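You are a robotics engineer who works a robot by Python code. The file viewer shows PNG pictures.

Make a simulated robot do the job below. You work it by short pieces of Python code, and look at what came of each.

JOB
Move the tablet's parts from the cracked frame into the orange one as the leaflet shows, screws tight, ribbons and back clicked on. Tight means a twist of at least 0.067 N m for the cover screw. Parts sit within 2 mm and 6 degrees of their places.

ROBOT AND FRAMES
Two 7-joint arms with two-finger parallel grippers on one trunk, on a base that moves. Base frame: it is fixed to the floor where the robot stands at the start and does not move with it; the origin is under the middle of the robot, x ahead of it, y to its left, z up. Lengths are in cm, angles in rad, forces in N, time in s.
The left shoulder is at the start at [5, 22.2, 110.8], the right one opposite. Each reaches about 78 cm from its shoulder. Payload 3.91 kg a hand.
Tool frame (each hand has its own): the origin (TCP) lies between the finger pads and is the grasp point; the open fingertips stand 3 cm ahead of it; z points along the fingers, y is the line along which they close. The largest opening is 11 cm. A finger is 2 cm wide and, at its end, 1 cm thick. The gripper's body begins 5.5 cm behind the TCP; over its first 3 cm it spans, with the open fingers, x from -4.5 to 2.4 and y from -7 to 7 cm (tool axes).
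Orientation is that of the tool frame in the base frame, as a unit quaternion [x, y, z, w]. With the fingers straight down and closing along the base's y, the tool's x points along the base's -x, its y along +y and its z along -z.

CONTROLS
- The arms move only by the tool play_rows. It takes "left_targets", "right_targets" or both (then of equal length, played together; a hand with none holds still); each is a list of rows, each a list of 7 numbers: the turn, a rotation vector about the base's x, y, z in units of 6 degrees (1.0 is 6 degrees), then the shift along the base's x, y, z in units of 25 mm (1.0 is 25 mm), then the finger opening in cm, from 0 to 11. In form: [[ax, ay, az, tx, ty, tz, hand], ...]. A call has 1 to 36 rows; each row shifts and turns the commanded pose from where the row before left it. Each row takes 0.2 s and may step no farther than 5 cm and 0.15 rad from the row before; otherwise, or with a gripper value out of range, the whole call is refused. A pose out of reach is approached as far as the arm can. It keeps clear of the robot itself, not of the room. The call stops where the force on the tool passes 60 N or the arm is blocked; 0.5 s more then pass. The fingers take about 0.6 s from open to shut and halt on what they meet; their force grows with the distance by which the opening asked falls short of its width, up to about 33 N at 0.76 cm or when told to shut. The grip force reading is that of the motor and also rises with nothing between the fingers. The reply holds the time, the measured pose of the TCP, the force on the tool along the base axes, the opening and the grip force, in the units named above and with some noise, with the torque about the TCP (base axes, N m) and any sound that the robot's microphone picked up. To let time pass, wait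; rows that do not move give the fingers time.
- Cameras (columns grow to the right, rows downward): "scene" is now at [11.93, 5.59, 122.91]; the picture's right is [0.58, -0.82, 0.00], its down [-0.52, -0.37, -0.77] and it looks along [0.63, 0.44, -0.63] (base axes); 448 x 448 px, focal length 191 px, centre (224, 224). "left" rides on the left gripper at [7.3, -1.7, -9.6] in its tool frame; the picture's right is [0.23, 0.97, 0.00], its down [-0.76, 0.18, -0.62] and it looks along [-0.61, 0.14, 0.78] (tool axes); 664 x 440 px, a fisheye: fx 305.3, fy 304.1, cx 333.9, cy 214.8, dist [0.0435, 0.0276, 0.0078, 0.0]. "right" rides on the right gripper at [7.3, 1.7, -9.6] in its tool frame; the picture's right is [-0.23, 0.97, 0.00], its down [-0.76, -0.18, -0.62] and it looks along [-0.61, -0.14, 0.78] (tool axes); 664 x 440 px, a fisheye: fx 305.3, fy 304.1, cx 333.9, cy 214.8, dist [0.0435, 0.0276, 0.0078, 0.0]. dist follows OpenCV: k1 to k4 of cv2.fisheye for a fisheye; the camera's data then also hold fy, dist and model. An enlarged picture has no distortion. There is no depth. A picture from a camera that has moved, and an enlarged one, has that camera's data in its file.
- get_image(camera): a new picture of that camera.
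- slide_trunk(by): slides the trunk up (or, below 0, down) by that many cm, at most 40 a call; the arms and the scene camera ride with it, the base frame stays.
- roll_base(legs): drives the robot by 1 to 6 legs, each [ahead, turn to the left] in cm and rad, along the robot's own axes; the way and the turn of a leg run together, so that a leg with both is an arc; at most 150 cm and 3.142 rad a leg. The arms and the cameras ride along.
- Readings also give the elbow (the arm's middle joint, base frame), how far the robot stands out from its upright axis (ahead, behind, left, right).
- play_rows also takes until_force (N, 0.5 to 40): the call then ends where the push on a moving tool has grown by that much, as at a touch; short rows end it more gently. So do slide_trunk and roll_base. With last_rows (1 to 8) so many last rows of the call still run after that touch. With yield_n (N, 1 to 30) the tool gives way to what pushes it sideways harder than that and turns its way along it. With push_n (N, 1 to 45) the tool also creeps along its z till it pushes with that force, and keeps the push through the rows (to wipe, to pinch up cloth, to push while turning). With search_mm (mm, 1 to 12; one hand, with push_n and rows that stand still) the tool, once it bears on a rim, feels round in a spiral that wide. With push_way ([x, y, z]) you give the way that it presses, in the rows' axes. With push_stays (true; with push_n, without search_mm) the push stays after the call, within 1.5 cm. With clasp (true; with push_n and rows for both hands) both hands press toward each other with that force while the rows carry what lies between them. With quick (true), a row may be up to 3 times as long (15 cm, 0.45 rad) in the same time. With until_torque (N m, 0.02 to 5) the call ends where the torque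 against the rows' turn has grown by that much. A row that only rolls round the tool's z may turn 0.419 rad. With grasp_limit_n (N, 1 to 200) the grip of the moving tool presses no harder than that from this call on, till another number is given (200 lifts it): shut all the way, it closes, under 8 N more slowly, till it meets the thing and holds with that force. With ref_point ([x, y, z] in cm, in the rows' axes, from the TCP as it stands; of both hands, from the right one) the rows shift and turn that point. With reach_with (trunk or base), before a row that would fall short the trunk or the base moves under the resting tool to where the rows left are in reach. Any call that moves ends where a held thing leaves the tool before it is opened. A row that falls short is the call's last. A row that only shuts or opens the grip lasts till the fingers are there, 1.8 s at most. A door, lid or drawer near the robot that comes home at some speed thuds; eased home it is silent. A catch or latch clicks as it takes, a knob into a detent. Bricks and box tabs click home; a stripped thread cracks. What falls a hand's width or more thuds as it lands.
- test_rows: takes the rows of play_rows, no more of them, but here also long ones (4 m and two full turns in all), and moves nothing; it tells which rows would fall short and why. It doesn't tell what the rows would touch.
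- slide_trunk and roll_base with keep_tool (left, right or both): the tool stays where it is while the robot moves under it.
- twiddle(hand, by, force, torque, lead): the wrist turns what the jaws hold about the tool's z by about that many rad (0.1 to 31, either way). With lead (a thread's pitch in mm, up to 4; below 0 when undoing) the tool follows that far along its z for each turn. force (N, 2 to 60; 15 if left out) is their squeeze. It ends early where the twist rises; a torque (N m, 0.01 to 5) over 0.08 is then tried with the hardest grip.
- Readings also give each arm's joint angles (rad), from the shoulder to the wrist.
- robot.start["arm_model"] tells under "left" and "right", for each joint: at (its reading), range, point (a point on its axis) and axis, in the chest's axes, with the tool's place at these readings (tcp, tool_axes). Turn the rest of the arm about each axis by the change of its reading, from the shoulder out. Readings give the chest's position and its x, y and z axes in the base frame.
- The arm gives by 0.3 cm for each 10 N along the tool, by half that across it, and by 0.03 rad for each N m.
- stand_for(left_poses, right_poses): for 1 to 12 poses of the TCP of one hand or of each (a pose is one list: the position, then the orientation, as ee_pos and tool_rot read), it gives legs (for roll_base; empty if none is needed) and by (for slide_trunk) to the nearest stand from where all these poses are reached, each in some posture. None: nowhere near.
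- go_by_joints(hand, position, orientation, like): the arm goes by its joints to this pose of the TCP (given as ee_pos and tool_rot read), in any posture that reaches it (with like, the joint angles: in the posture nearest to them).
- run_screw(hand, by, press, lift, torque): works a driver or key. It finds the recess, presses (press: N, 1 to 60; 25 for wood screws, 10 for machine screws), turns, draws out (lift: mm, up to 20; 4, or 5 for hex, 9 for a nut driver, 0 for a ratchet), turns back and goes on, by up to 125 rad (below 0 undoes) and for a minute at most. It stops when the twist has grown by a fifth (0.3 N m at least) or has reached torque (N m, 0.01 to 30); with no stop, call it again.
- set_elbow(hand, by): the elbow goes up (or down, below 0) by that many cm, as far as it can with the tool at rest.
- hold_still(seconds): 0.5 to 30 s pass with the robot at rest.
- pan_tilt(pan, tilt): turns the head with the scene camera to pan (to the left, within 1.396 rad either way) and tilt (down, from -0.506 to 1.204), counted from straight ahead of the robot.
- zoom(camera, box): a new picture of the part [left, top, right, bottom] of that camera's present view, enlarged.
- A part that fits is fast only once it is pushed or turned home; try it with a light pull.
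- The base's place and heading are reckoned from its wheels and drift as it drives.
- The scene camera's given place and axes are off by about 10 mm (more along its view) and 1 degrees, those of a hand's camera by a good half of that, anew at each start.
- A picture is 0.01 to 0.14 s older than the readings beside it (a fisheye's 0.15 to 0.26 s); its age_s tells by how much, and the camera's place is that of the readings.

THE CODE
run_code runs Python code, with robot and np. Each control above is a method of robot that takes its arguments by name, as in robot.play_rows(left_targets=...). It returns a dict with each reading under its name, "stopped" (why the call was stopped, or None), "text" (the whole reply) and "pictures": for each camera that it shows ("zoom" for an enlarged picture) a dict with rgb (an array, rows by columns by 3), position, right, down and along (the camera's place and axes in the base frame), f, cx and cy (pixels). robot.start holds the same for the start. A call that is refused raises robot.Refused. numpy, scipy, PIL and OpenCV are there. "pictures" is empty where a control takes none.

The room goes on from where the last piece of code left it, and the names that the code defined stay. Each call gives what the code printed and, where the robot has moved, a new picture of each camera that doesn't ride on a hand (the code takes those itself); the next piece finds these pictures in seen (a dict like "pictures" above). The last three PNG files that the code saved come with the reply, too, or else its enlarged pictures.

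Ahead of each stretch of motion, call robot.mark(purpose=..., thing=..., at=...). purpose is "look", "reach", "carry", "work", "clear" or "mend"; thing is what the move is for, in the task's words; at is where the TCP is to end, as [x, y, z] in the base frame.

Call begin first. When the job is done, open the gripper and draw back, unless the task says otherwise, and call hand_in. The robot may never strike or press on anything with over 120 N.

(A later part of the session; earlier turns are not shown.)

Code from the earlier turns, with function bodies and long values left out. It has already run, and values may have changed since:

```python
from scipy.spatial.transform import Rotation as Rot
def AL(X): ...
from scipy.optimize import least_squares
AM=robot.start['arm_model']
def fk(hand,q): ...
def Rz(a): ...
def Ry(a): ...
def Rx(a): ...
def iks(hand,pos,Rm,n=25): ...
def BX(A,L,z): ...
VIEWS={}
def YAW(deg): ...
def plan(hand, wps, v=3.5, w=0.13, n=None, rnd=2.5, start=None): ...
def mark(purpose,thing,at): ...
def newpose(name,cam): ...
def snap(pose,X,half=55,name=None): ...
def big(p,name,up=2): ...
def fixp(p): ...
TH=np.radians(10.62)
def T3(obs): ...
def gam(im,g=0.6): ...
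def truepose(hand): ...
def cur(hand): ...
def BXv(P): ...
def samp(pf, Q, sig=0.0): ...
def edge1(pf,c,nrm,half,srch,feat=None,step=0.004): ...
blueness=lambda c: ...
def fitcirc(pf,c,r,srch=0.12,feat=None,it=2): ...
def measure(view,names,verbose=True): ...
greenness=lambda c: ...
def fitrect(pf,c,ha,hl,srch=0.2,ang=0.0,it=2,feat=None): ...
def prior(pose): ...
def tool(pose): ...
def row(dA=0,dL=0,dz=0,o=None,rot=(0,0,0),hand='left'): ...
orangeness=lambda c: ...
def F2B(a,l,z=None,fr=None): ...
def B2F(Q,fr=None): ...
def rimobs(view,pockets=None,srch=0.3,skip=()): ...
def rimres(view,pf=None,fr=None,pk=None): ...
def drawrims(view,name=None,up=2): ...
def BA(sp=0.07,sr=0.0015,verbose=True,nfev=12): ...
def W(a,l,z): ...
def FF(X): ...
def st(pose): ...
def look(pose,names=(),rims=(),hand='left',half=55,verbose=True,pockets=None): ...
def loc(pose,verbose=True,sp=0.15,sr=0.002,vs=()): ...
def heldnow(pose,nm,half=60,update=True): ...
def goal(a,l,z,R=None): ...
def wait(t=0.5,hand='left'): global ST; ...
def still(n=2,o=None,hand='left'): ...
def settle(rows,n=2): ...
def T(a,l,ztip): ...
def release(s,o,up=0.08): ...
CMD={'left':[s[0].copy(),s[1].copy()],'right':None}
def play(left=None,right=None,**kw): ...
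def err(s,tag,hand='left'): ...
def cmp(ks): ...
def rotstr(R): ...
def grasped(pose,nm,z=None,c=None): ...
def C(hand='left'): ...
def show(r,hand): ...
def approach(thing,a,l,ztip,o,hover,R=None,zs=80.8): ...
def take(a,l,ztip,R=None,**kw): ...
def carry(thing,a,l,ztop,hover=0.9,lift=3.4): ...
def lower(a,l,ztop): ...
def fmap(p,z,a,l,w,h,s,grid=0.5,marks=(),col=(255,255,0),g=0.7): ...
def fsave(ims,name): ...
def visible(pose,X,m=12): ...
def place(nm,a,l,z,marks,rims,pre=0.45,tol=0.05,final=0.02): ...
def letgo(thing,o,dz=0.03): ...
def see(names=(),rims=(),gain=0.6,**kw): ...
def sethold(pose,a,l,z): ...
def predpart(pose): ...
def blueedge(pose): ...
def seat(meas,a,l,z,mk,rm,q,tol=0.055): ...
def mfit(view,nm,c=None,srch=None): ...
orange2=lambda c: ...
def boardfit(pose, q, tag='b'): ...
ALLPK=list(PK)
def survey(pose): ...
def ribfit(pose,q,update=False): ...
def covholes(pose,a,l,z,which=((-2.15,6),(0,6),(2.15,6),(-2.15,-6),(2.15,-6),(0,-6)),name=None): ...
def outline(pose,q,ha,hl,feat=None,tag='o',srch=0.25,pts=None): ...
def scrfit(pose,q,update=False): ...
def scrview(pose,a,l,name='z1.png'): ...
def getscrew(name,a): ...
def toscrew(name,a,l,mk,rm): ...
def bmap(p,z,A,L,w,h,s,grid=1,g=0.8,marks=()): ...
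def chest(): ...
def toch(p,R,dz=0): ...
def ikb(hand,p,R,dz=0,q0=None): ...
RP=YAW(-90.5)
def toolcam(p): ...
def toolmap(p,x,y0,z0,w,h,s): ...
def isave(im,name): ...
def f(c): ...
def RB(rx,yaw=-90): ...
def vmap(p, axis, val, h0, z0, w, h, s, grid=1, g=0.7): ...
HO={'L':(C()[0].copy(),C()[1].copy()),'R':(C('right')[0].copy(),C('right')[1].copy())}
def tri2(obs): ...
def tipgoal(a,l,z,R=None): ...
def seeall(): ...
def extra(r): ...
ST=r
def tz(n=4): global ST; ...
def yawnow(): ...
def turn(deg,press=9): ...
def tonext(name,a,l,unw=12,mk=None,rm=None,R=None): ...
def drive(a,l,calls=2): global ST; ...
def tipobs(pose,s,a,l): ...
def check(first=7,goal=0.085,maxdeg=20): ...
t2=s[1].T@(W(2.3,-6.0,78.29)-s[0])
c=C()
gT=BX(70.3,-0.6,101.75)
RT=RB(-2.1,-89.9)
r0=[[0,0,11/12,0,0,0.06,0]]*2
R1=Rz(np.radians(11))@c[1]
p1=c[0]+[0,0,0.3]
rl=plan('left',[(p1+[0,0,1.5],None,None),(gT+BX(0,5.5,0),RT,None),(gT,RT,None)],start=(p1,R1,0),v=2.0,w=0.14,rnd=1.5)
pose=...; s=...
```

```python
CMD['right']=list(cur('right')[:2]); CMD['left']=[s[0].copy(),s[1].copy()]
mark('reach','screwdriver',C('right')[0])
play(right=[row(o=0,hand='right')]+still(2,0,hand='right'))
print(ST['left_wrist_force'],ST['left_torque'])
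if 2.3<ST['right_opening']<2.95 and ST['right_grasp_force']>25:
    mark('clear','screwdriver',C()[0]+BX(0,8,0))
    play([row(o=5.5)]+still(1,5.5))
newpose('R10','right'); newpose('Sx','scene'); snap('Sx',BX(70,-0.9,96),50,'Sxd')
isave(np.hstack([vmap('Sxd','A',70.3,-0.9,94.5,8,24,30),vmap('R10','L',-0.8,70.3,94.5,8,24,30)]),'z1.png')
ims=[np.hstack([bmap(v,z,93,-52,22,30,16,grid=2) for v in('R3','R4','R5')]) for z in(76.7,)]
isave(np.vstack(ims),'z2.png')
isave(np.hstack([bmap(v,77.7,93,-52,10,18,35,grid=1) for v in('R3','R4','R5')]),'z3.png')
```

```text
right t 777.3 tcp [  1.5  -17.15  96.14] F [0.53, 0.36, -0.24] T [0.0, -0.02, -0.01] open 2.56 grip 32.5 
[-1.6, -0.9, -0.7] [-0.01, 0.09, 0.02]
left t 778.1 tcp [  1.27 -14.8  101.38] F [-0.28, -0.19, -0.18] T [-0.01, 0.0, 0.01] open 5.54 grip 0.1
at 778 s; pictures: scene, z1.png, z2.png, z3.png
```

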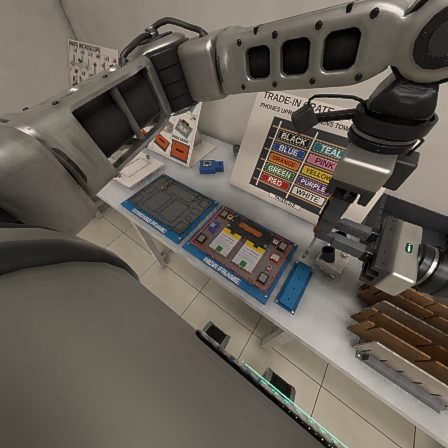

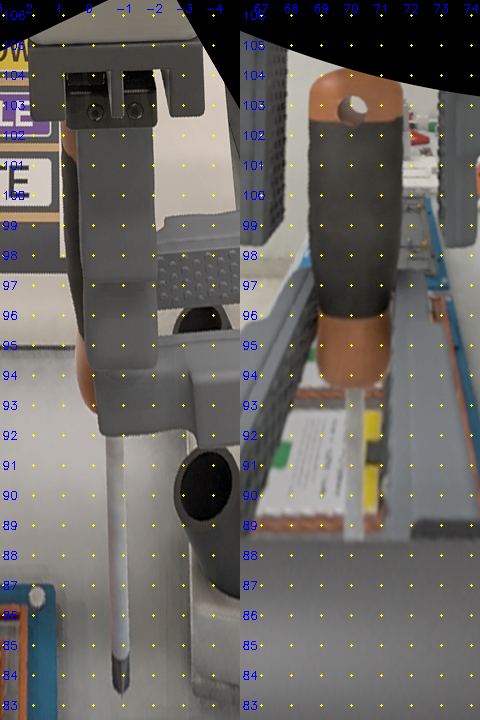

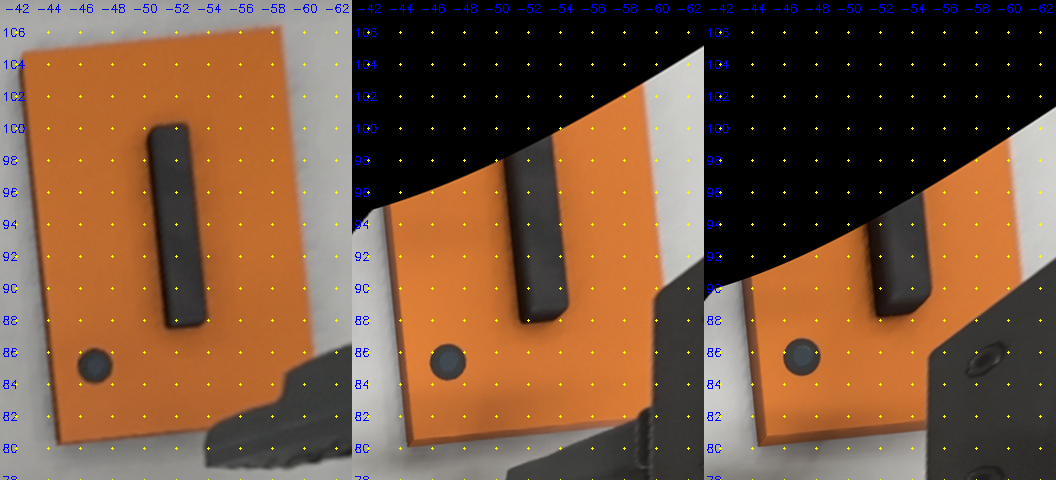

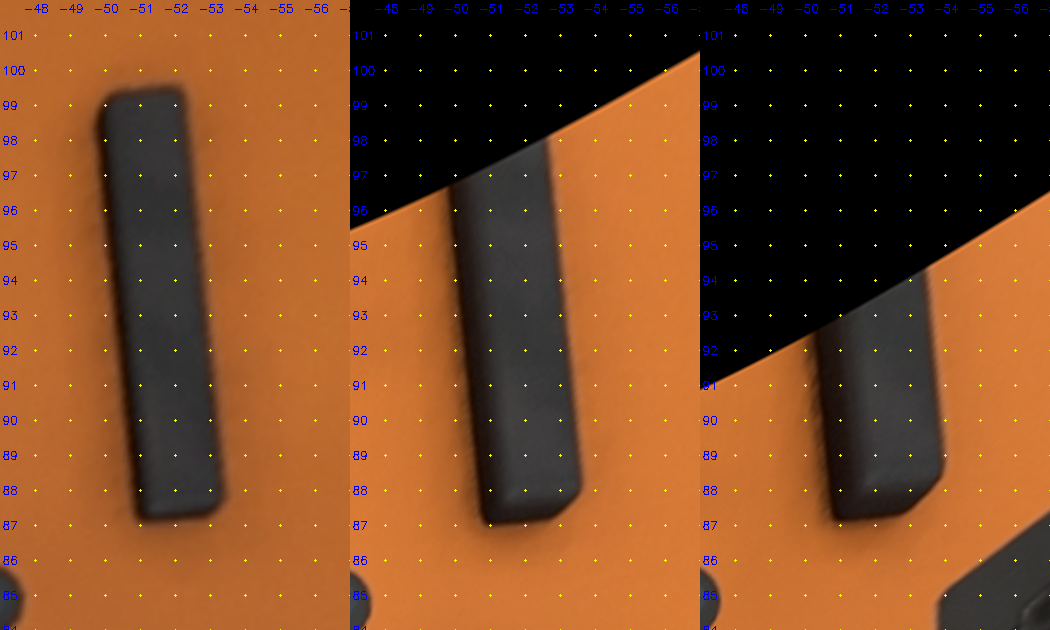

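```python
isave(np.hstack([bmap(v,77.6,93,-52,22,28,20,grid=2) for v in('R3','R4','R5')]),'z2.png')
c,A_=chest(); print('chest',AL(c),'shoulder',AL(c+A_@np.array(AM['right']['point'][1])))
def best(hand,p,R,dz=0,n=25):
    pc,Rc=toch(p,R,dz); return iks(hand,pc,Rc,n)
for A0 in (93,90,88):
  for dz in (0,-8):
    for yaw in (5.5,185.5):
        o=best('right',BX(A0,-51.3-(93-A0)*0.1,80.9),YAW(yaw),dz,12)
        print(A0,dz,yaw,len(o),[ (round(m,2),q.round(2).tolist()) for m,q in o[:1]], 'q5<0:',[ (round(m,2),q.round(2).tolist()) for m,q in o if q[5]>0][:1])
for yaw in (-90,90):
    o=best('right',W(0,0,82.3),YAW(yaw),0,20)
    print('place',yaw,len(o),[ (round(m,2),q.round(2).tolist()) for m,q in o if q[5]>0][:3])
```

```text
chest [ 33.086  -2.826 112.73 ] shoulder [ 38.57  -24.931 112.73 ]
93 0 5.5 0 [] q5<0: []
93 0 185.5 0 [] q5<0: []
93 -8 5.5 0 [] q5<0: []
93 -8 185.5 0 [] q5<0: []
90 0 5.5 0 [] q5<0: []
90 0 185.5 0 [] q5<0: []
90 -8 5.5 6 [(0.38, [1.44, 0.3, 1.39, 0.41, 1.82, 1.54, 2.36])] q5<0: [(0.38, [1.44, 0.3, 1.39, 0.41, 1.82, 1.54, 2.36])]
90 -8 185.5 8 [(0.38, [1.37, 0.32, 1.1, 0.41, 2.13, 1.6, -0.75])] q5<0: [(0.38, [1.37, 0.32, 1.1, 0.41, 2.13, 1.6, -0.75])]
88 0 5.5 9 [(0.47, [1.12, 0.7, -0.83, 0.5, 1.03, -1.48, -0.37])] q5<0: [(0.28, [1.07, 0.64, -0.51, 0.5, -2.4, 1.53, 2.72])]
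88 0 185.5 7 [(0.47, [1.24, 0.75, -1.31, 0.5, -1.72, 1.38, -0.33])] q5<0: [(0.47, [1.24, 0.75, -1.31, 0.5, -1.72, 1.38, -0.33])]
88 -8 5.5 6 [(0.44, [1.41, 0.18, 1.4, 0.69, 1.82, 1.57, 2.21])] q5<0: [(0.44, [1.41, 0.18, 1.4, 0.69, 1.82, 1.57, 2.21])]
88 -8 185.5 9 [(0.6, [1.59, 0.2, 1.89, 0.69, 1.31, 1.38, -0.93])] q5<0: [(0.6, [1.59, 0.2, 1.89, 0.69, 1.31, 1.38, -0.93])]
place -90 11 [(0.12, [1.14, -0.28, -1.47, 1.18, -2.04, 1.61, -0.11]), (0.1, [1.02, -0.3, -1.33, 1.18, -2.22, 1.71, -0.18]), (0.08, [1.49, -0.32, -1.89, 1.18, -1.53, 1.27, -0.04])]
place 90 8 [(0.05, [1.0, -0.31, -1.31, 1.18, -2.25, 1.73, 2.95]), (0.05, [0.87, -0.35, -1.15, 1.18, -2.47, 1.82, 2.86]), (0.05, [1.0, -0.31, -1.31, 1.18, -2.25, 1.73, 2.95])]
at 778 s; pictures: z2.png
```

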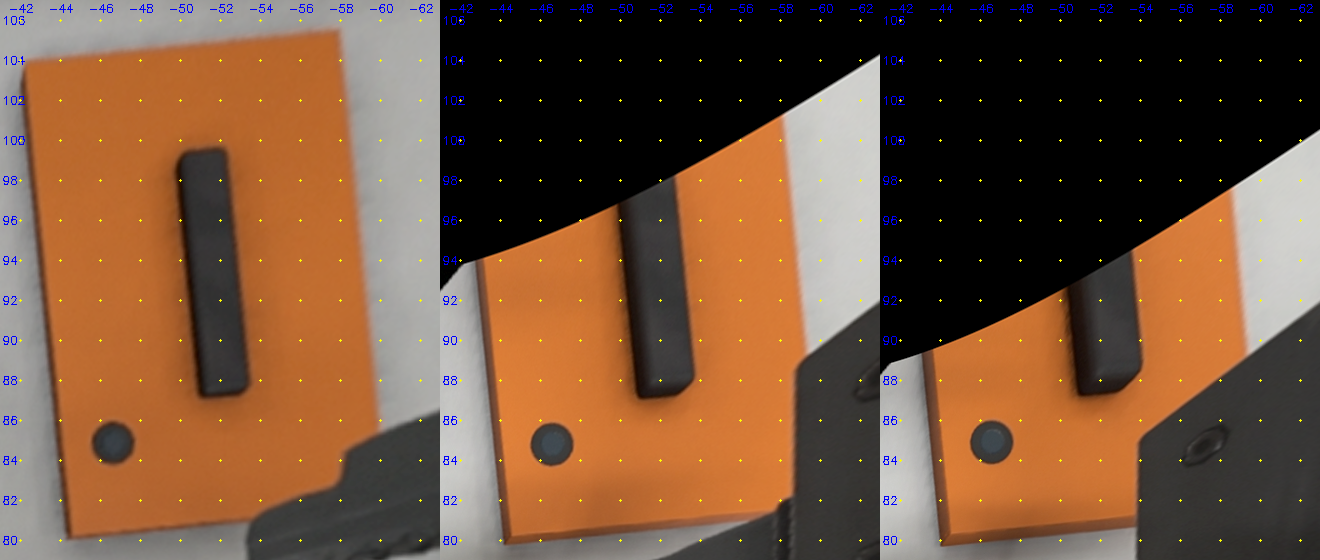

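```python
c=C('right'); cl=C()
gD=BX(72.85,-47.2,81.0)
wps=[(BX(70.5,-19,101.5),RB(62),None),(BX(72,-42,99),RB(15),None),(BX(72.85,-47.2,87.5),RP,None),(gD,RP,None)]
rr=still(3,0,hand='right')+plan('right',wps,start=c,v=3.4,w=0.12,rnd=5)
gl=W(-1,25,98.5)
rl=plan('left',[(cl[0]+BX(0,8,0),None,5.5),(gl,YAW(-90),11)],start=cl,v=3.0,rnd=4)
n=len(rr); rl=rl+still(n-len(rl),11)
print(n,robot.test_rows(left_targets=rl,right_targets=rr)['text'])
mark('carry','screwdriver',BX(72.85,-47.2,79.5))
play(settle(rl,2),settle(rr,2))
newpose('R11','right'); print(AL(tool('R11')[0]),rotstr(tool('R11')[1]))
isave(np.hstack([VIEWS['R5']['rgb'],VIEWS['R11']['rgb']]),'z1.png')
newpose('Lp','left'); big(VIEWS['Lp'],'z2.png',1.5)
```

```text
22 every row is in reach
left t 783.0 tcp [-1.19 24.91 98.5 ] F [-0.53, -0.21, -0.4] T [-0.03, -0.04, -0.07] open 10.98 grip 0.0 
right t 783.0 tcp [  3.92 -61.41  80.78] F [0.05, 0.35, -1.22] T [0.02, -0.04, -0.03] open 2.56 grip 33.1 
[ 72.784 -47.294  80.863] [  0.05  -0.03 -90.56]
at 783 s; pictures: scene, z1.png, z2.png
```

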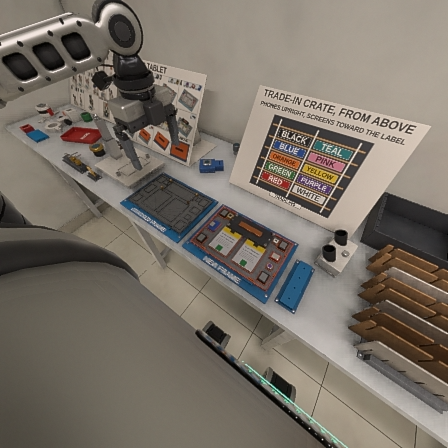

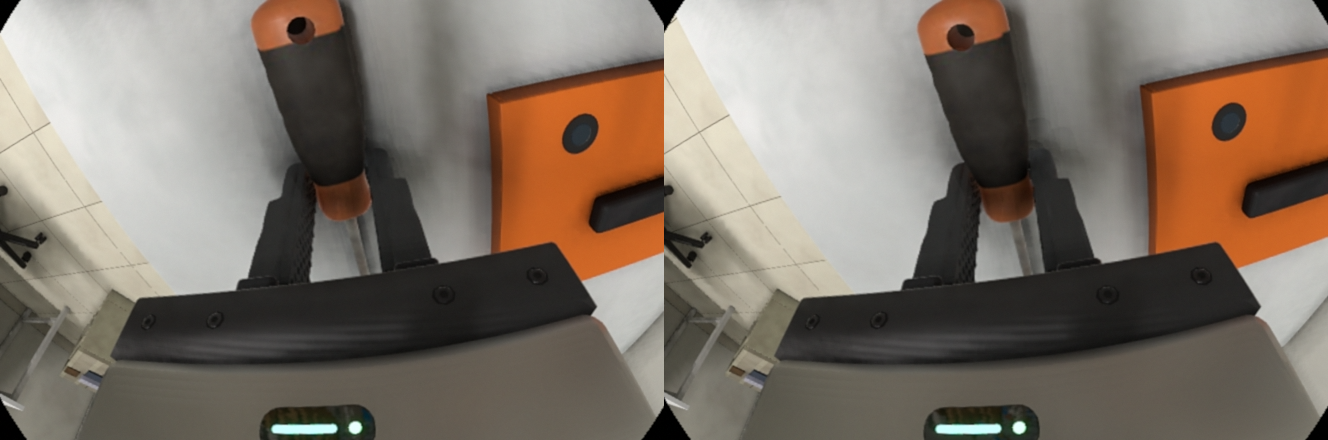

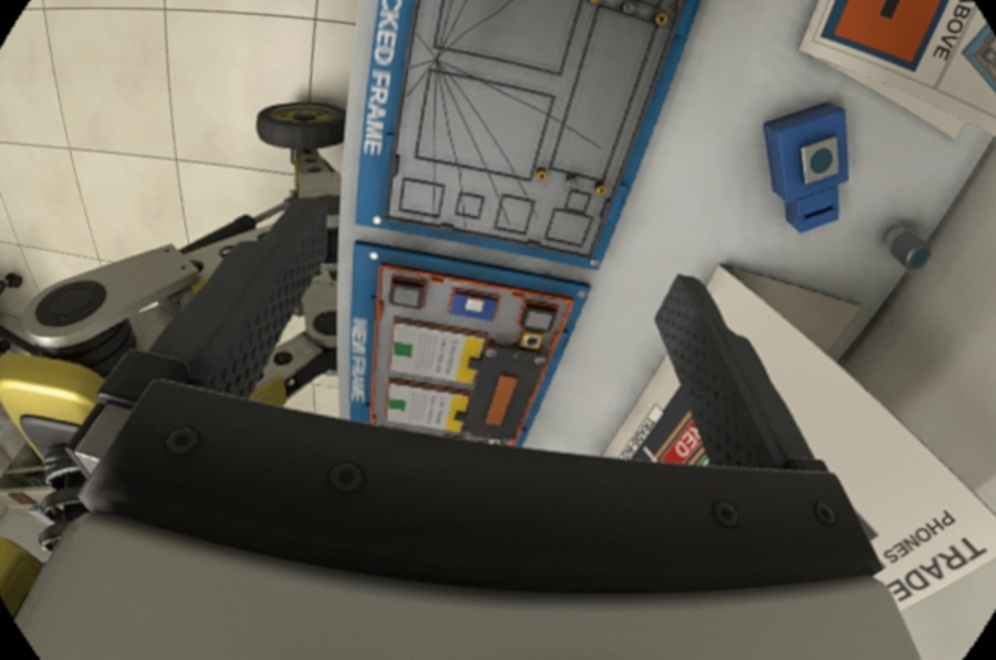

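```python
r=play(right=[row(dz=-0.5,hand='right')]*2+[row(dz=-0.2,hand='right')]*3+still(1,hand='right'),until_force=3)
newpose('R12','right'); print(AL(tool('R12')[0]),rotstr(tool('R12')[1]))
isave(np.hstack([VIEWS['R5']['rgb'],VIEWS['R12']['rgb']]),'z1.png')
newpose('Sx','scene'); big(snap('Sx',BX(55,-10,20),90),'z2.png',1.8)
```

```text
right t 784.7 tcp [  3.9  -61.42  79.59] F [0.3, -0.5, 1.0] T [-0.01, -0.01, 0.01] open 2.56 grip 33.1 stopped in row 6 (right hand): the force on the tool changed by as much as was asked; the commanded pose now lies on the row's line, as far along as the tool got
[ 72.895 -47.268  79.606] [  0.02  -0.06 -90.65]
at 785 s; pictures: scene, z1.png, z2.png
```

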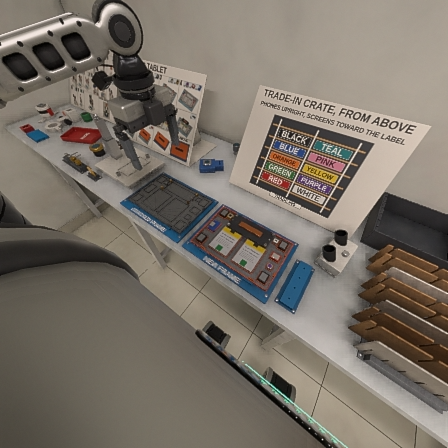

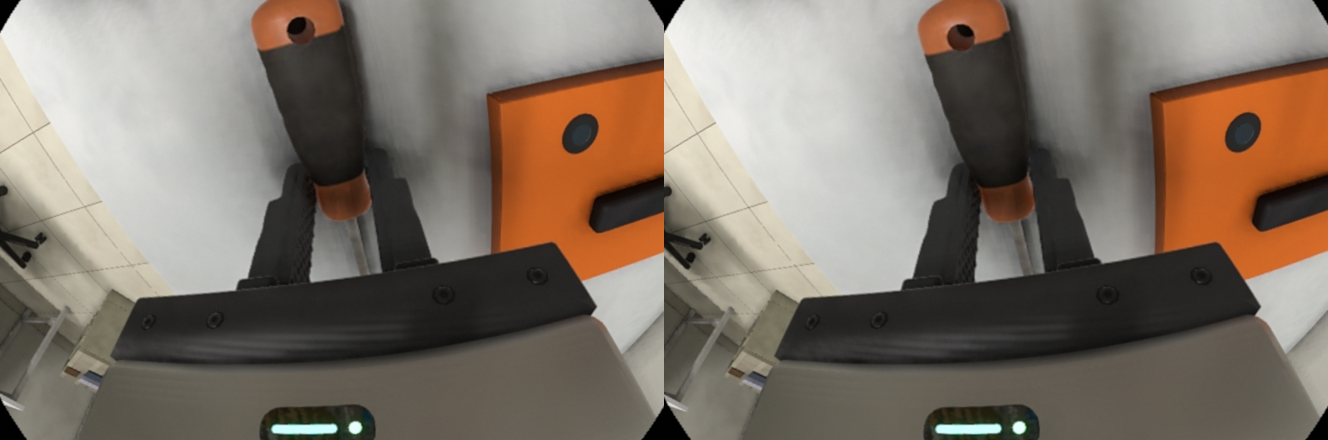

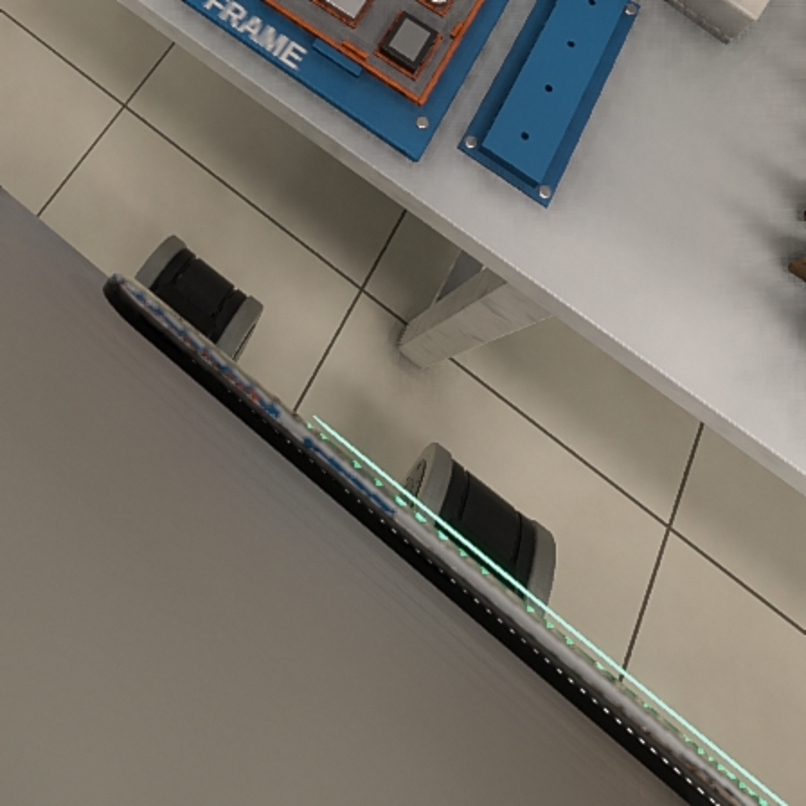

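```python
snap('Sx',BX(55,-10,20),90,'Sk')
ims=[]
for z in (0,20,35,50):
    ims.append(np.vstack([bmap(v,z,55,-5,50,34,6.5,grid=5) for v in ('Sk','L142','L147','L162')]))
isave(np.hstack(ims),'z1.png')
big(np.asarray(VIEWS['L142']['rgb'])[0:230,0:260],'z2.png',3.5)
big(VIEWS['L162'],'z3.png',1.5)
```

```text
at 785 s; pictures: z1.png, z2.png, z3.png
```

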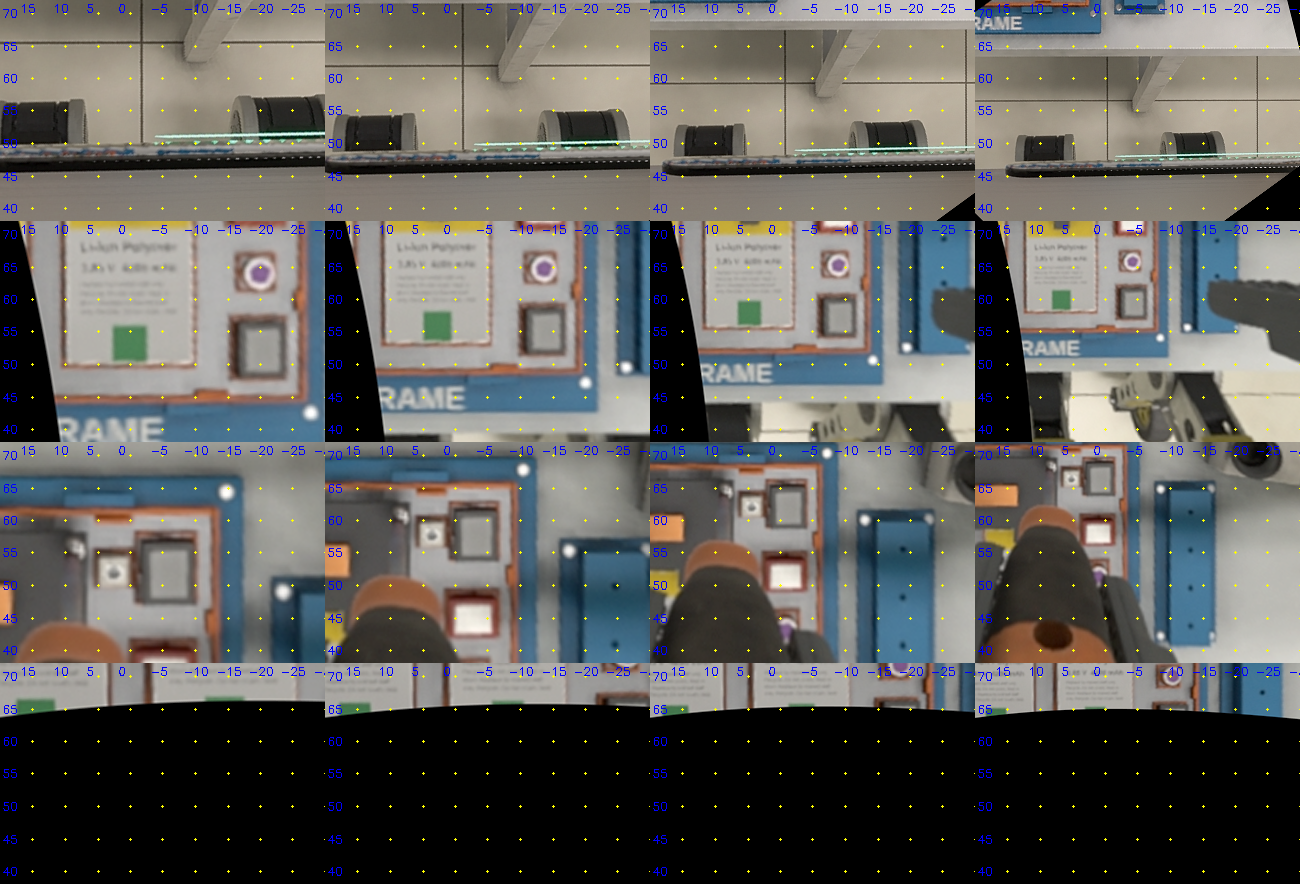

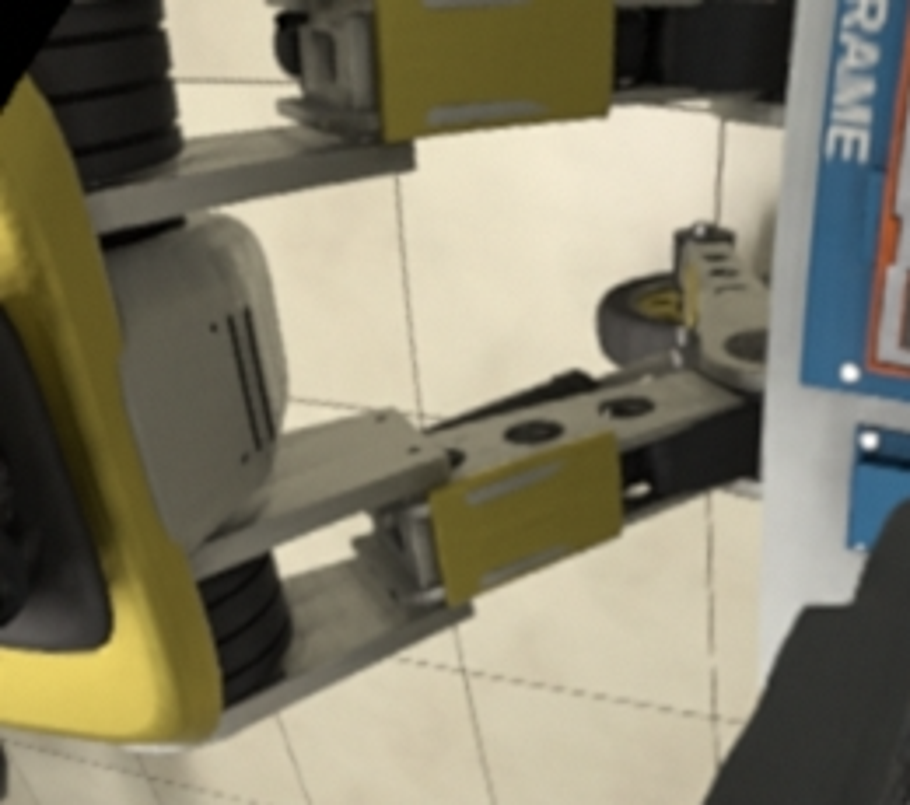

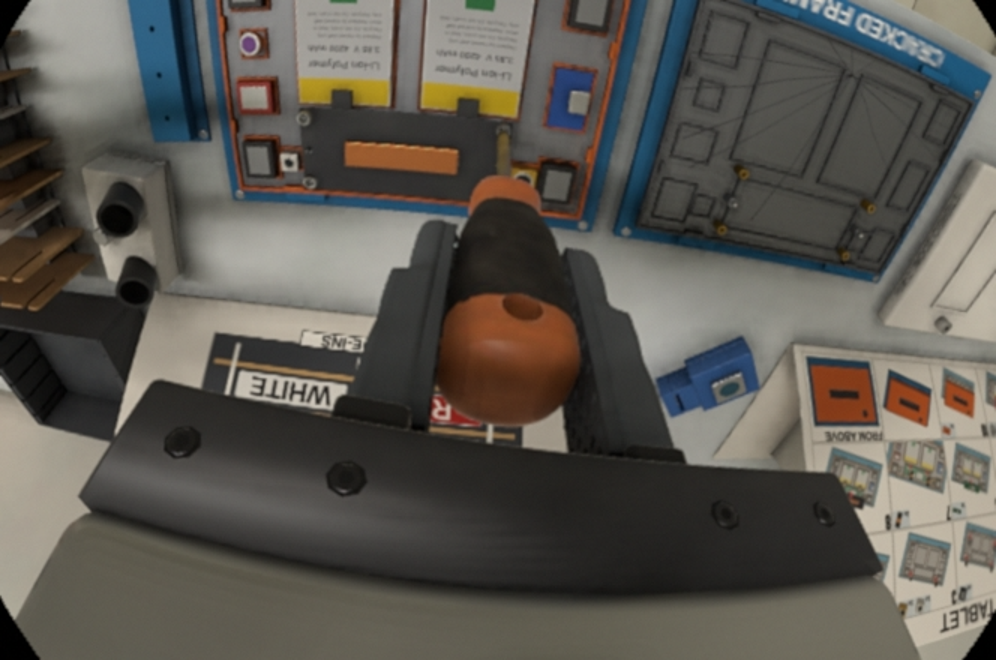

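```python
p,R,_=cur('right'); CMD['right']=[p,R]
mark('clear','screwdriver',p+[0,0,6])
play(right=[row(o=4.8,hand='right')]+still(1,4.8,hand='right'))
newpose('R13','right'); big(VIEWS['R13'],'z1.png',1)
c=C('right'); RBK=YAW(185.1); fw=np.array([np.cos(0.212),np.sin(0.212),0])
g=BX(92.9,-51.1,86.5)-6*fw
rr=plan('right',[(c[0]+[0,0,6],None,None),(g+[0,0,1.5]-5*fw,YAW(-150),None),(g,RBK,4.5)],start=c,v=3.0,w=0.14,rnd=3)
t=robot.test_rows(right_targets=rr); print(len(rr),t['text'])
if 'every row is in reach' in t['text']:
    mark('reach','orange back',BX(92.9,-51.1,80.9))
    play(right=settle(rr,1))
    print(ST['right_joint angles'],ST['chest position'])
    newpose('R14','right'); big(VIEWS['R14'],'z2.png',1.4)
```

```text
right t 785.4 tcp [  3.9  -61.41  79.58] F [0.45, -0.21, 0.17] T [-0.02, 0.01, 0.0] open 4.77 grip 0.1 
15 every row is in reach
right t 788.9 tcp [ 17.98 -65.22  86.58] F [0.2, 0.5, 0.3] T [0.01, 0.0, 0.02] open 4.57 grip 0.1 
[1.405, 0.918, -1.48, 0.822, -1.613, 1.471, -0.168] [33.12, 3.47, 111.49]
at 789 s; pictures: scene, z1.png, z2.png
```

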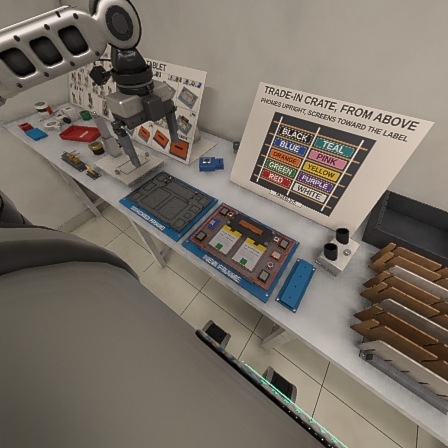

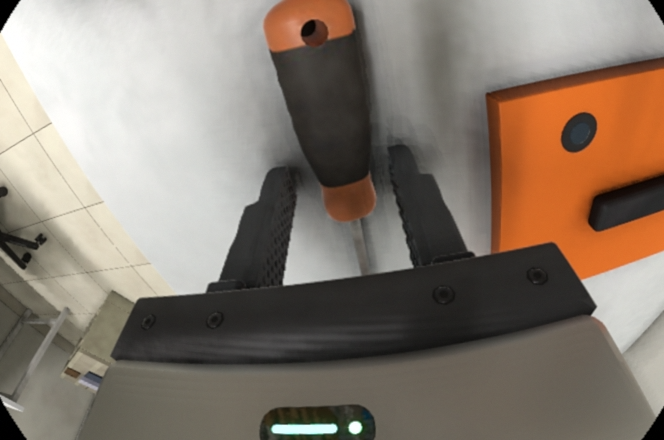

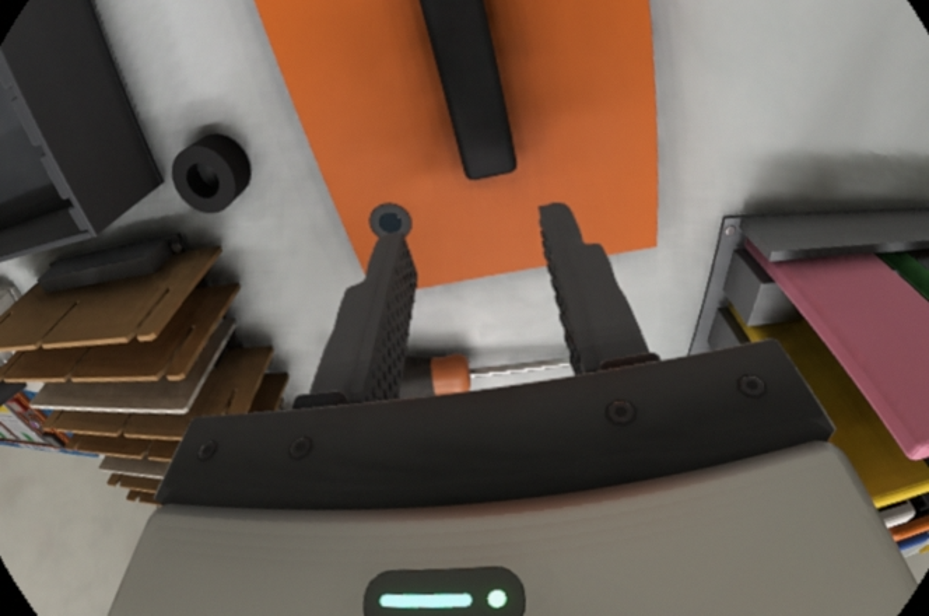

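```python
for b in (0,3,5,7,9):
    for z in (82.3,90):
        o=best('right',W(0,0,z)+b*fw,YAW(90),0,14); o=[x for x in o if x[1][5]>0]
        print(b,z,[(round(m,2),q.round(2).tolist()) for m,q in o[:2]])
r=robot.roll_base(legs=[[6,0]]); ST=r; print(r['text'])
p,R,_=cur('right'); CMD['right']=[p,R]; CMD['left']=list(cur('left')[:2])
newpose('R15','right'); print(AL(p),rotstr(R))
big(VIEWS['R15'],'z2.png',1.4)
isave(np.hstack([bmap(v,77.6,92,-51,22,28,24,grid=2) for v in('R14','R15')]),'z1.png')
```

```text
0 82.3 []
0 90 []
3 82.3 [(0.05, [1.21, -0.3, -1.48, 1.08, -1.96, 1.58, 2.95]), (0.05, [0.99, -0.35, -1.17, 1.08, -2.35, 1.77, 2.83])]
3 90 [(0.05, [1.24, -0.32, -1.25, 1.15, -2.05, 1.81, 2.95]), (0.05, [1.83, -0.35, -2.0, 1.15, -1.11, 1.23, 2.95])]
5 82.3 [(0.06, [1.45, -0.34, -1.81, 0.97, -1.55, 1.34, 2.91])]
5 90 [(0.06, [1.25, -0.35, -1.22, 1.05, -2.08, 1.8, 2.87]), (0.05, [1.77, -0.35, -1.95, 1.05, -1.17, 1.29, 2.9])]
7 82.3 [(0.05, [1.31, -0.35, -1.57, 0.86, -1.82, 1.48, 2.81]), (0.05, [1.31, -0.35, -1.58, 0.86, -1.81, 1.47, 2.81])]
7 90 [(0.06, [1.37, -0.35, -1.36, 0.93, -1.89, 1.68, 2.83])]
9 82.3 []
9 90 []
clock: 790.6
left_ee_pos: [59.2, 50.98, 98.5]
left_tool_rot: [0.638, 0.77, 0.001, 0.001]
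left_wrist_force: [0.3, 0.2, -0.7]
left_torque: [0.01, -0.02, 0.0]
left_opening: 10.98
left_grasp_force: 0.1
left_joint angles: [1.491, 1.494, -1.283, 1.946, 1.641, -1.766, -1.136]
left_elbow: [31.68, 55.97, 111.72]
right_ee_pos: [94.87, -34.01, 86.59]
right_tool_rot: [0.99, 0.139, 0.001, -0.001]
right_wrist_force: [-0.2, 1.2, -0.3]
right_torque: [0.01, -0.01, -0.01]
right_opening: 4.57
right_grasp_force: 0.1
right_joint angles: [1.405, 0.918, -1.48, 0.824, -1.613, 1.47, -0.169]
right_elbow: [66.15, -35.12, 108.23]
trunk travel left (down, up): [-35.7, 12.6]
robot x, y, heading: [32.78, 3.47, 0.212]
stands out: [62.9, 29.3, 57.7, 55.1]
chest position: [33.13, 3.48, 111.49]
chest axes: [[0.9786, 0.2057, 0.0], [-0.2057, 0.9786, 0.0], [0.0, 0.0, 1.0]]
head pan, tilt: [0.62, 0.92]
stops so far: 1
stopped in leg 1: the robot was blocked (the scanner: something stands in the base's way); the commanded pose is now the measured one
[ 86.753 -51.115  86.529] [   0.2    -0.19 -174.59]
at 791 s; pictures: scene, z2.png, z1.png
```

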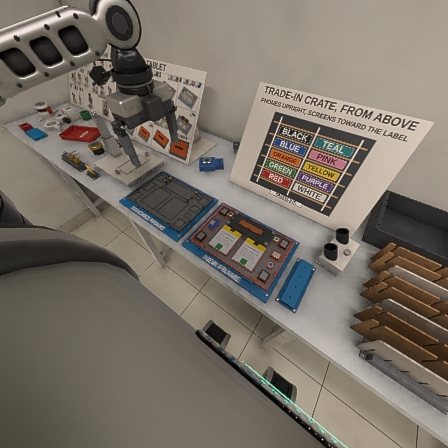

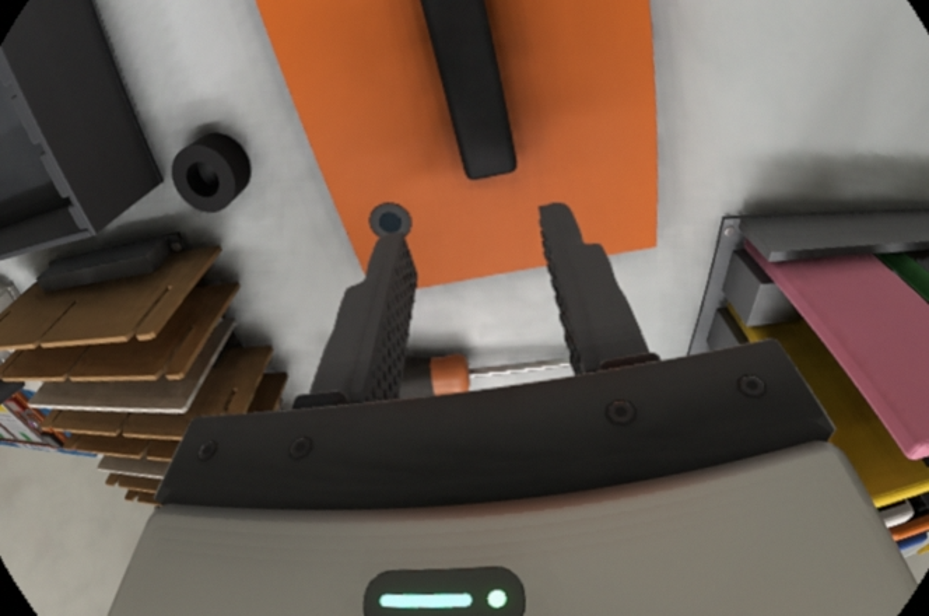

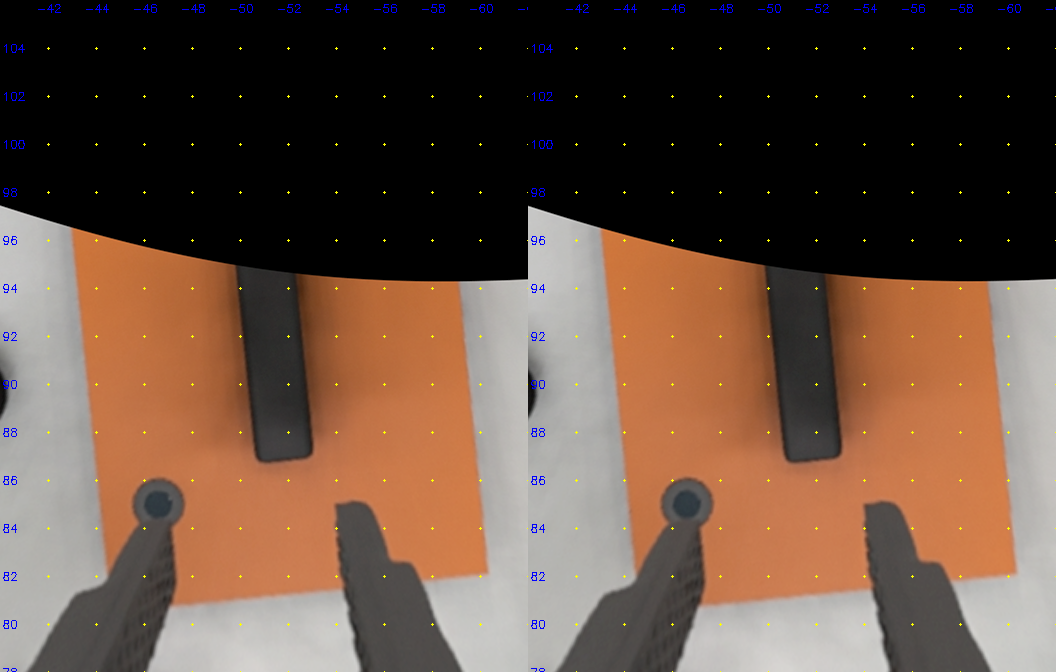

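```python
print({k:v for k,v in robot.start.items() if k in('stands out','robot x, y, heading')}, [k for k in robot.start if not k.startswith(('left','right'))])
def ikbase(hand,p,R,b,phi,dz=0,n=14,arc=False):
    c,A=chest(); c2=c-b*fw+[0,0,dz]; A2=Rz(np.radians(phi))@A
    o=iks(hand,A2.T@(p-c2),A2.T@R,n); return [x for x in o if x[1][5]>0]
for phi in (15,20,25,30):
    o=ikbase('right',BX(92.9,-51.1,80.9),RBK,0,phi,n=8); print('phi',phi,'pick',[(round(m,2),q.round(2).tolist()) for m,q in o[:1]])
    for b in (0,5,10):
        o=ikbase('right',W(0,0,82.3),YAW(90),b,phi); print('    b',b,[(round(m,2),q.round(2).tolist()) for m,q in o[:1]])
def P7(p,R): return [*map(float,p),*map(float,Rot.from_matrix(R).as_quat())]
for nm,ps in (('pick',[P7(BX(92.9,-51.1,80.9),RBK)]),('place',[P7(W(0,0,82.3),YAW(90))]),('both',[P7(BX(92.9,-51.1,80.9),RBK),P7(W(0,0,82.3),YAW(90))])):
    try: print(nm,robot.stand_for(right_poses=ps)['text'])
    except Exception as e: print(nm,e)
```

```text
{'robot x, y, heading': [-0.31, -0.22, 0.001], 'stands out': [50.7, 29.3, 55.8, 31.2]} ['stopped', 'text', 'clock', 'trunk travel left (down, up)', 'robot x, y, heading', 'stands out', 'chest position', 'chest axes', 'head pan, tilt', 'pictures', 'arm_model']
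phi 15 pick [(0.49, [1.05, 1.01, -0.88, 0.53, -1.91, 1.45, -0.36])]
    b 0 [(0.06, [1.52, 0.02, -1.85, 1.5, -1.6, 1.28, -2.94])]
    b 5 [(0.08, [0.84, -0.11, -0.9, 1.33, -2.53, 1.93, 2.85])]
    b 10 [(0.05, [1.31, 0.02, -1.53, 1.11, -1.82, 1.49, 2.95])]
phi 20 pick [(0.56, [1.25, 0.58, 1.61, 0.66, 1.84, 1.45, -0.98])]
    b 0 [(0.11, [1.75, 0.03, -2.13, 1.59, -1.37, 1.03, -2.89])]
    b 5 []
    b 10 [(0.12, [1.01, 0.07, -1.03, 1.24, -2.28, 1.78, 2.88])]
phi 25 pick [(0.46, [1.52, 1.36, -2.1, 0.74, -1.13, 1.18, -0.34])]
    b 0 [(0.05, [1.02, 0.24, -1.26, 1.68, -2.1, 1.77, -2.95])]
    b 5 []
    b 10 [(0.05, [0.99, 0.2, -1.02, 1.36, -2.23, 1.8, 2.95])]
phi 30 pick [(0.64, [-0.01, 1.39, -0.09, 0.79, -1.63, 1.37, -0.31])]
    b 0 [(0.27, [1.69, 0.3, -2.05, 1.77, -1.54, 1.11, -2.73])]
    b 5 []
    b 10 [(0.05, [0.88, 0.27, -0.87, 1.47, -2.32, 1.88, 2.95])]
pick legs: [[0.0, -1.571], [22.5, 0.0], [0.0, 2.094]]
by: 0.0
place legs: [[0.0, -1.571], [-7.5, 0.0], [0.0, 1.571]]
by: 0.0
both legs: [[0.0, -1.571], [22.5, 0.0], [0.0, 2.618]]
by: -10.0
at 791 s; pictures: scene
```

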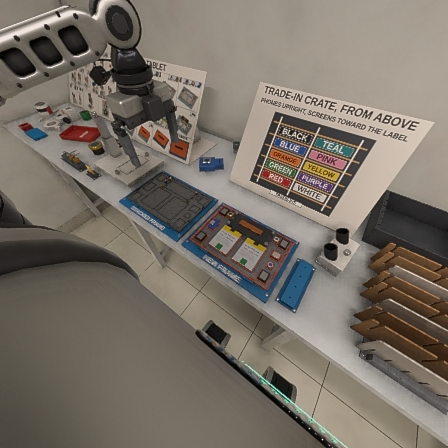

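```python
rg=np.array(AM['right']['range'])
def sweep(p,R,c2,A2,q7s=1):
    pc,Rc=A2.T@(p-c2),A2.T@R; best_=(-9,None); q=np.array([1.2,0,-1.4,1.2,-2.0,1.6,2.9*q7s])
    for q3 in np.arange(-2.3,-0.45,0.15):
        def f(x):
            qq=np.r_[x[:2],q3,x[2:]]; P,RR,_=fk('right',qq); return np.r_[P-pc,20*Rot.from_matrix(RR@Rc.T).as_rotvec()]
        s=least_squares(f,np.r_[q[:2],q[3:]],max_nfev=25)
        if np.linalg.norm(s.fun)<0.05:
            q=np.r_[s.x[:2],q3,s.x[2:]]; m=float(np.min(np.minimum(q-rg[:,0],rg[:,1]-q)))
            if m>best_[0]: best_=(m,q.copy())
    return best_
import time
t0=time.time()
c0,A0=chest()
for (dA,dL,phi,dz,tilt) in [(-10,-1.5,15,0,0),(-12,-3.3,12,0,0),(-12,-4.4,20,0,0),(-15,-5.5,20,0,0),(-12,-4.4,20,8,0),(-10,-1.7,17,0,12),(-10,-1.7,17,8,12),(-7,-1.4,20,8,12),(-14,5,10,0,0),(0,7.5,0,0,0),(-8,8,0,0,0),(-10,10,0,0,12),(-10,15,0,0,12)]:
    Rt=Rz(TH)@Rx(np.radians(-tilt))@Rz(-TH)@YAW(90); p=W(0,0,79.3)-3*Rt[:,2]
    m,q=sweep(p,Rt,c0+BX(dA,dL,dz),Rz(np.radians(phi))@A0)
    print((dA,dL,phi,dz,tilt),round(m,2),None if q is None else q.round(2))
for phi in (20,25,30,35):
    m,q=sweep(W(0,0,82.3),YAW(90),c0,Rz(np.radians(phi))@A0,-1); print('ccw',phi,round(m,2),q.round(2))
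print(time.time()-t0)
```

```text
(-10, -1.5, 15, 0, 0) 0.22 [ 1.   -0.14 -0.95  1.05 -2.42  1.78  2.76]
(-12, -3.3, 12, 0, 0) 0.16 [ 1.34 -0.24 -1.55  0.69 -1.77  1.45  2.75]
(-12, -4.4, 20, 0, 0) 0.25 [ 1.07 -0.12 -0.95  0.92 -2.38  1.72  2.75]
(-15, -5.5, 20, 0, 0) 0.25 [ 1.36 -0.15 -1.55  0.61 -1.73  1.43  2.71]
(-12, -4.4, 20, 8, 0) 0.26 [ 1.08 -0.13 -1.25  0.71 -2.17  1.43  2.74]
(-10, -1.7, 17, 0, 12) 0.19 [ 1.2  -0.21 -1.25  0.78 -2.17  1.78  2.81]
(-10, -1.7, 17, 8, 12) 0.1 [ 1.18 -0.3  -1.55  0.5  -1.96  1.5   2.74]
(-7, -1.4, 20, 8, 12) 0.2 [ 0.87 -0.2  -0.95  0.88 -2.64  1.79  2.77]
(-14, 5, 10, 0, 0) 0.31 [ 1.1  -0.03 -1.1   1.02 -2.22  1.69  2.67]
(0, 7.5, 0, 0, 0) 0.05 [ 0.81 -0.11 -1.1   1.54 -2.42  1.96  2.88]
(-8, 8, 0, 0, 0) 0.23 [ 1.09 -0.08 -1.25  1.22 -2.15  1.71  2.78]
(-10, 10, 0, 0, 12) 0.23 [ 1.3  -0.17 -1.55  0.99 -1.91  1.68  2.76]
(-10, 15, 0, 0, 12) 0.23 [ 1.78 -0.17 -2.3   1.21 -1.12  1.17  2.76]
ccw 20 0.13 [ 1.52  0.14 -1.85  1.59 -1.63  1.29 -2.87]
ccw 25 0.2 [ 1.65  0.2  -2.    1.68 -1.54  1.15 -2.8 ]
ccw 30 0.27 [ 1.65  0.32 -2.    1.77 -1.58  1.16 -2.73]
ccw 35 0.34 [ 1.77  0.38 -2.15  1.86 -1.53  1.04 -2.66]
3.830550193786621
at 791 s; pictures: none, as the robot has not moved
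```

```python
mark('reach','orange back',BX(92.9,-51.1,80.9))
r=robot.roll_base(legs=[[0,0.35]],keep_tool='both'); ST=r; print(r['text'])
p,R,_=cur('right'); CMD['right']=[p,R]; CMD['left']=list(cur('left')[:2])
newpose('R16','right'); print(AL(p),rotstr(R))
big(VIEWS['R16'],'z2.png',1.4)
isave(np.hstack([bmap(v,77.6,92,-51,22,28,24,grid=2) for v in('R14','R16')]),'z1.png')
```

```text
clock: 794.4
left_ee_pos: [59.75, 50.62, 98.47]
left_tool_rot: [0.641, 0.767, -0.001, -0.001]
left_wrist_force: [0.1, 0.0, -0.3]
left_torque: [-0.01, 0.04, -0.02]
left_opening: 10.98
left_grasp_force: 0.1
left_joint angles: [1.515, 0.883, -1.307, 1.632, 1.55, -1.796, -1.197]
left_elbow: [31.99, 54.03, 111.16]
right_ee_pos: [94.37, -34.57, 86.51]
right_tool_rot: [0.991, 0.136, 0.002, -0.002]
right_wrist_force: [0.5, 0.7, 0.4]
right_torque: [-0.01, 0.01, -0.01]
right_opening: 4.57
right_grasp_force: 0.2
right_joint angles: [1.241, 1.56, -1.463, 1.18, -1.484, 1.36, -0.115]
right_elbow: [65.9, -37.22, 111.23]
trunk travel left (down, up): [-36.0, 12.3]
robot x, y, heading: [32.62, 3.31, 0.549]
stands out: [54.3, 29.3, 50.8, 70.5]
chest position: [32.95, 3.37, 111.82]
chest axes: [[0.8547, 0.519, 0.0], [-0.519, 0.8547, 0.0001], [0.0001, 0.0, 1.0]]
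head pan, tilt: [0.62, 0.92]
stops so far: 1
[ 86.379 -51.571  86.454] [   0.35   -0.33 -175.09]
at 794 s; pictures: scene, z2.png, z1.png
```

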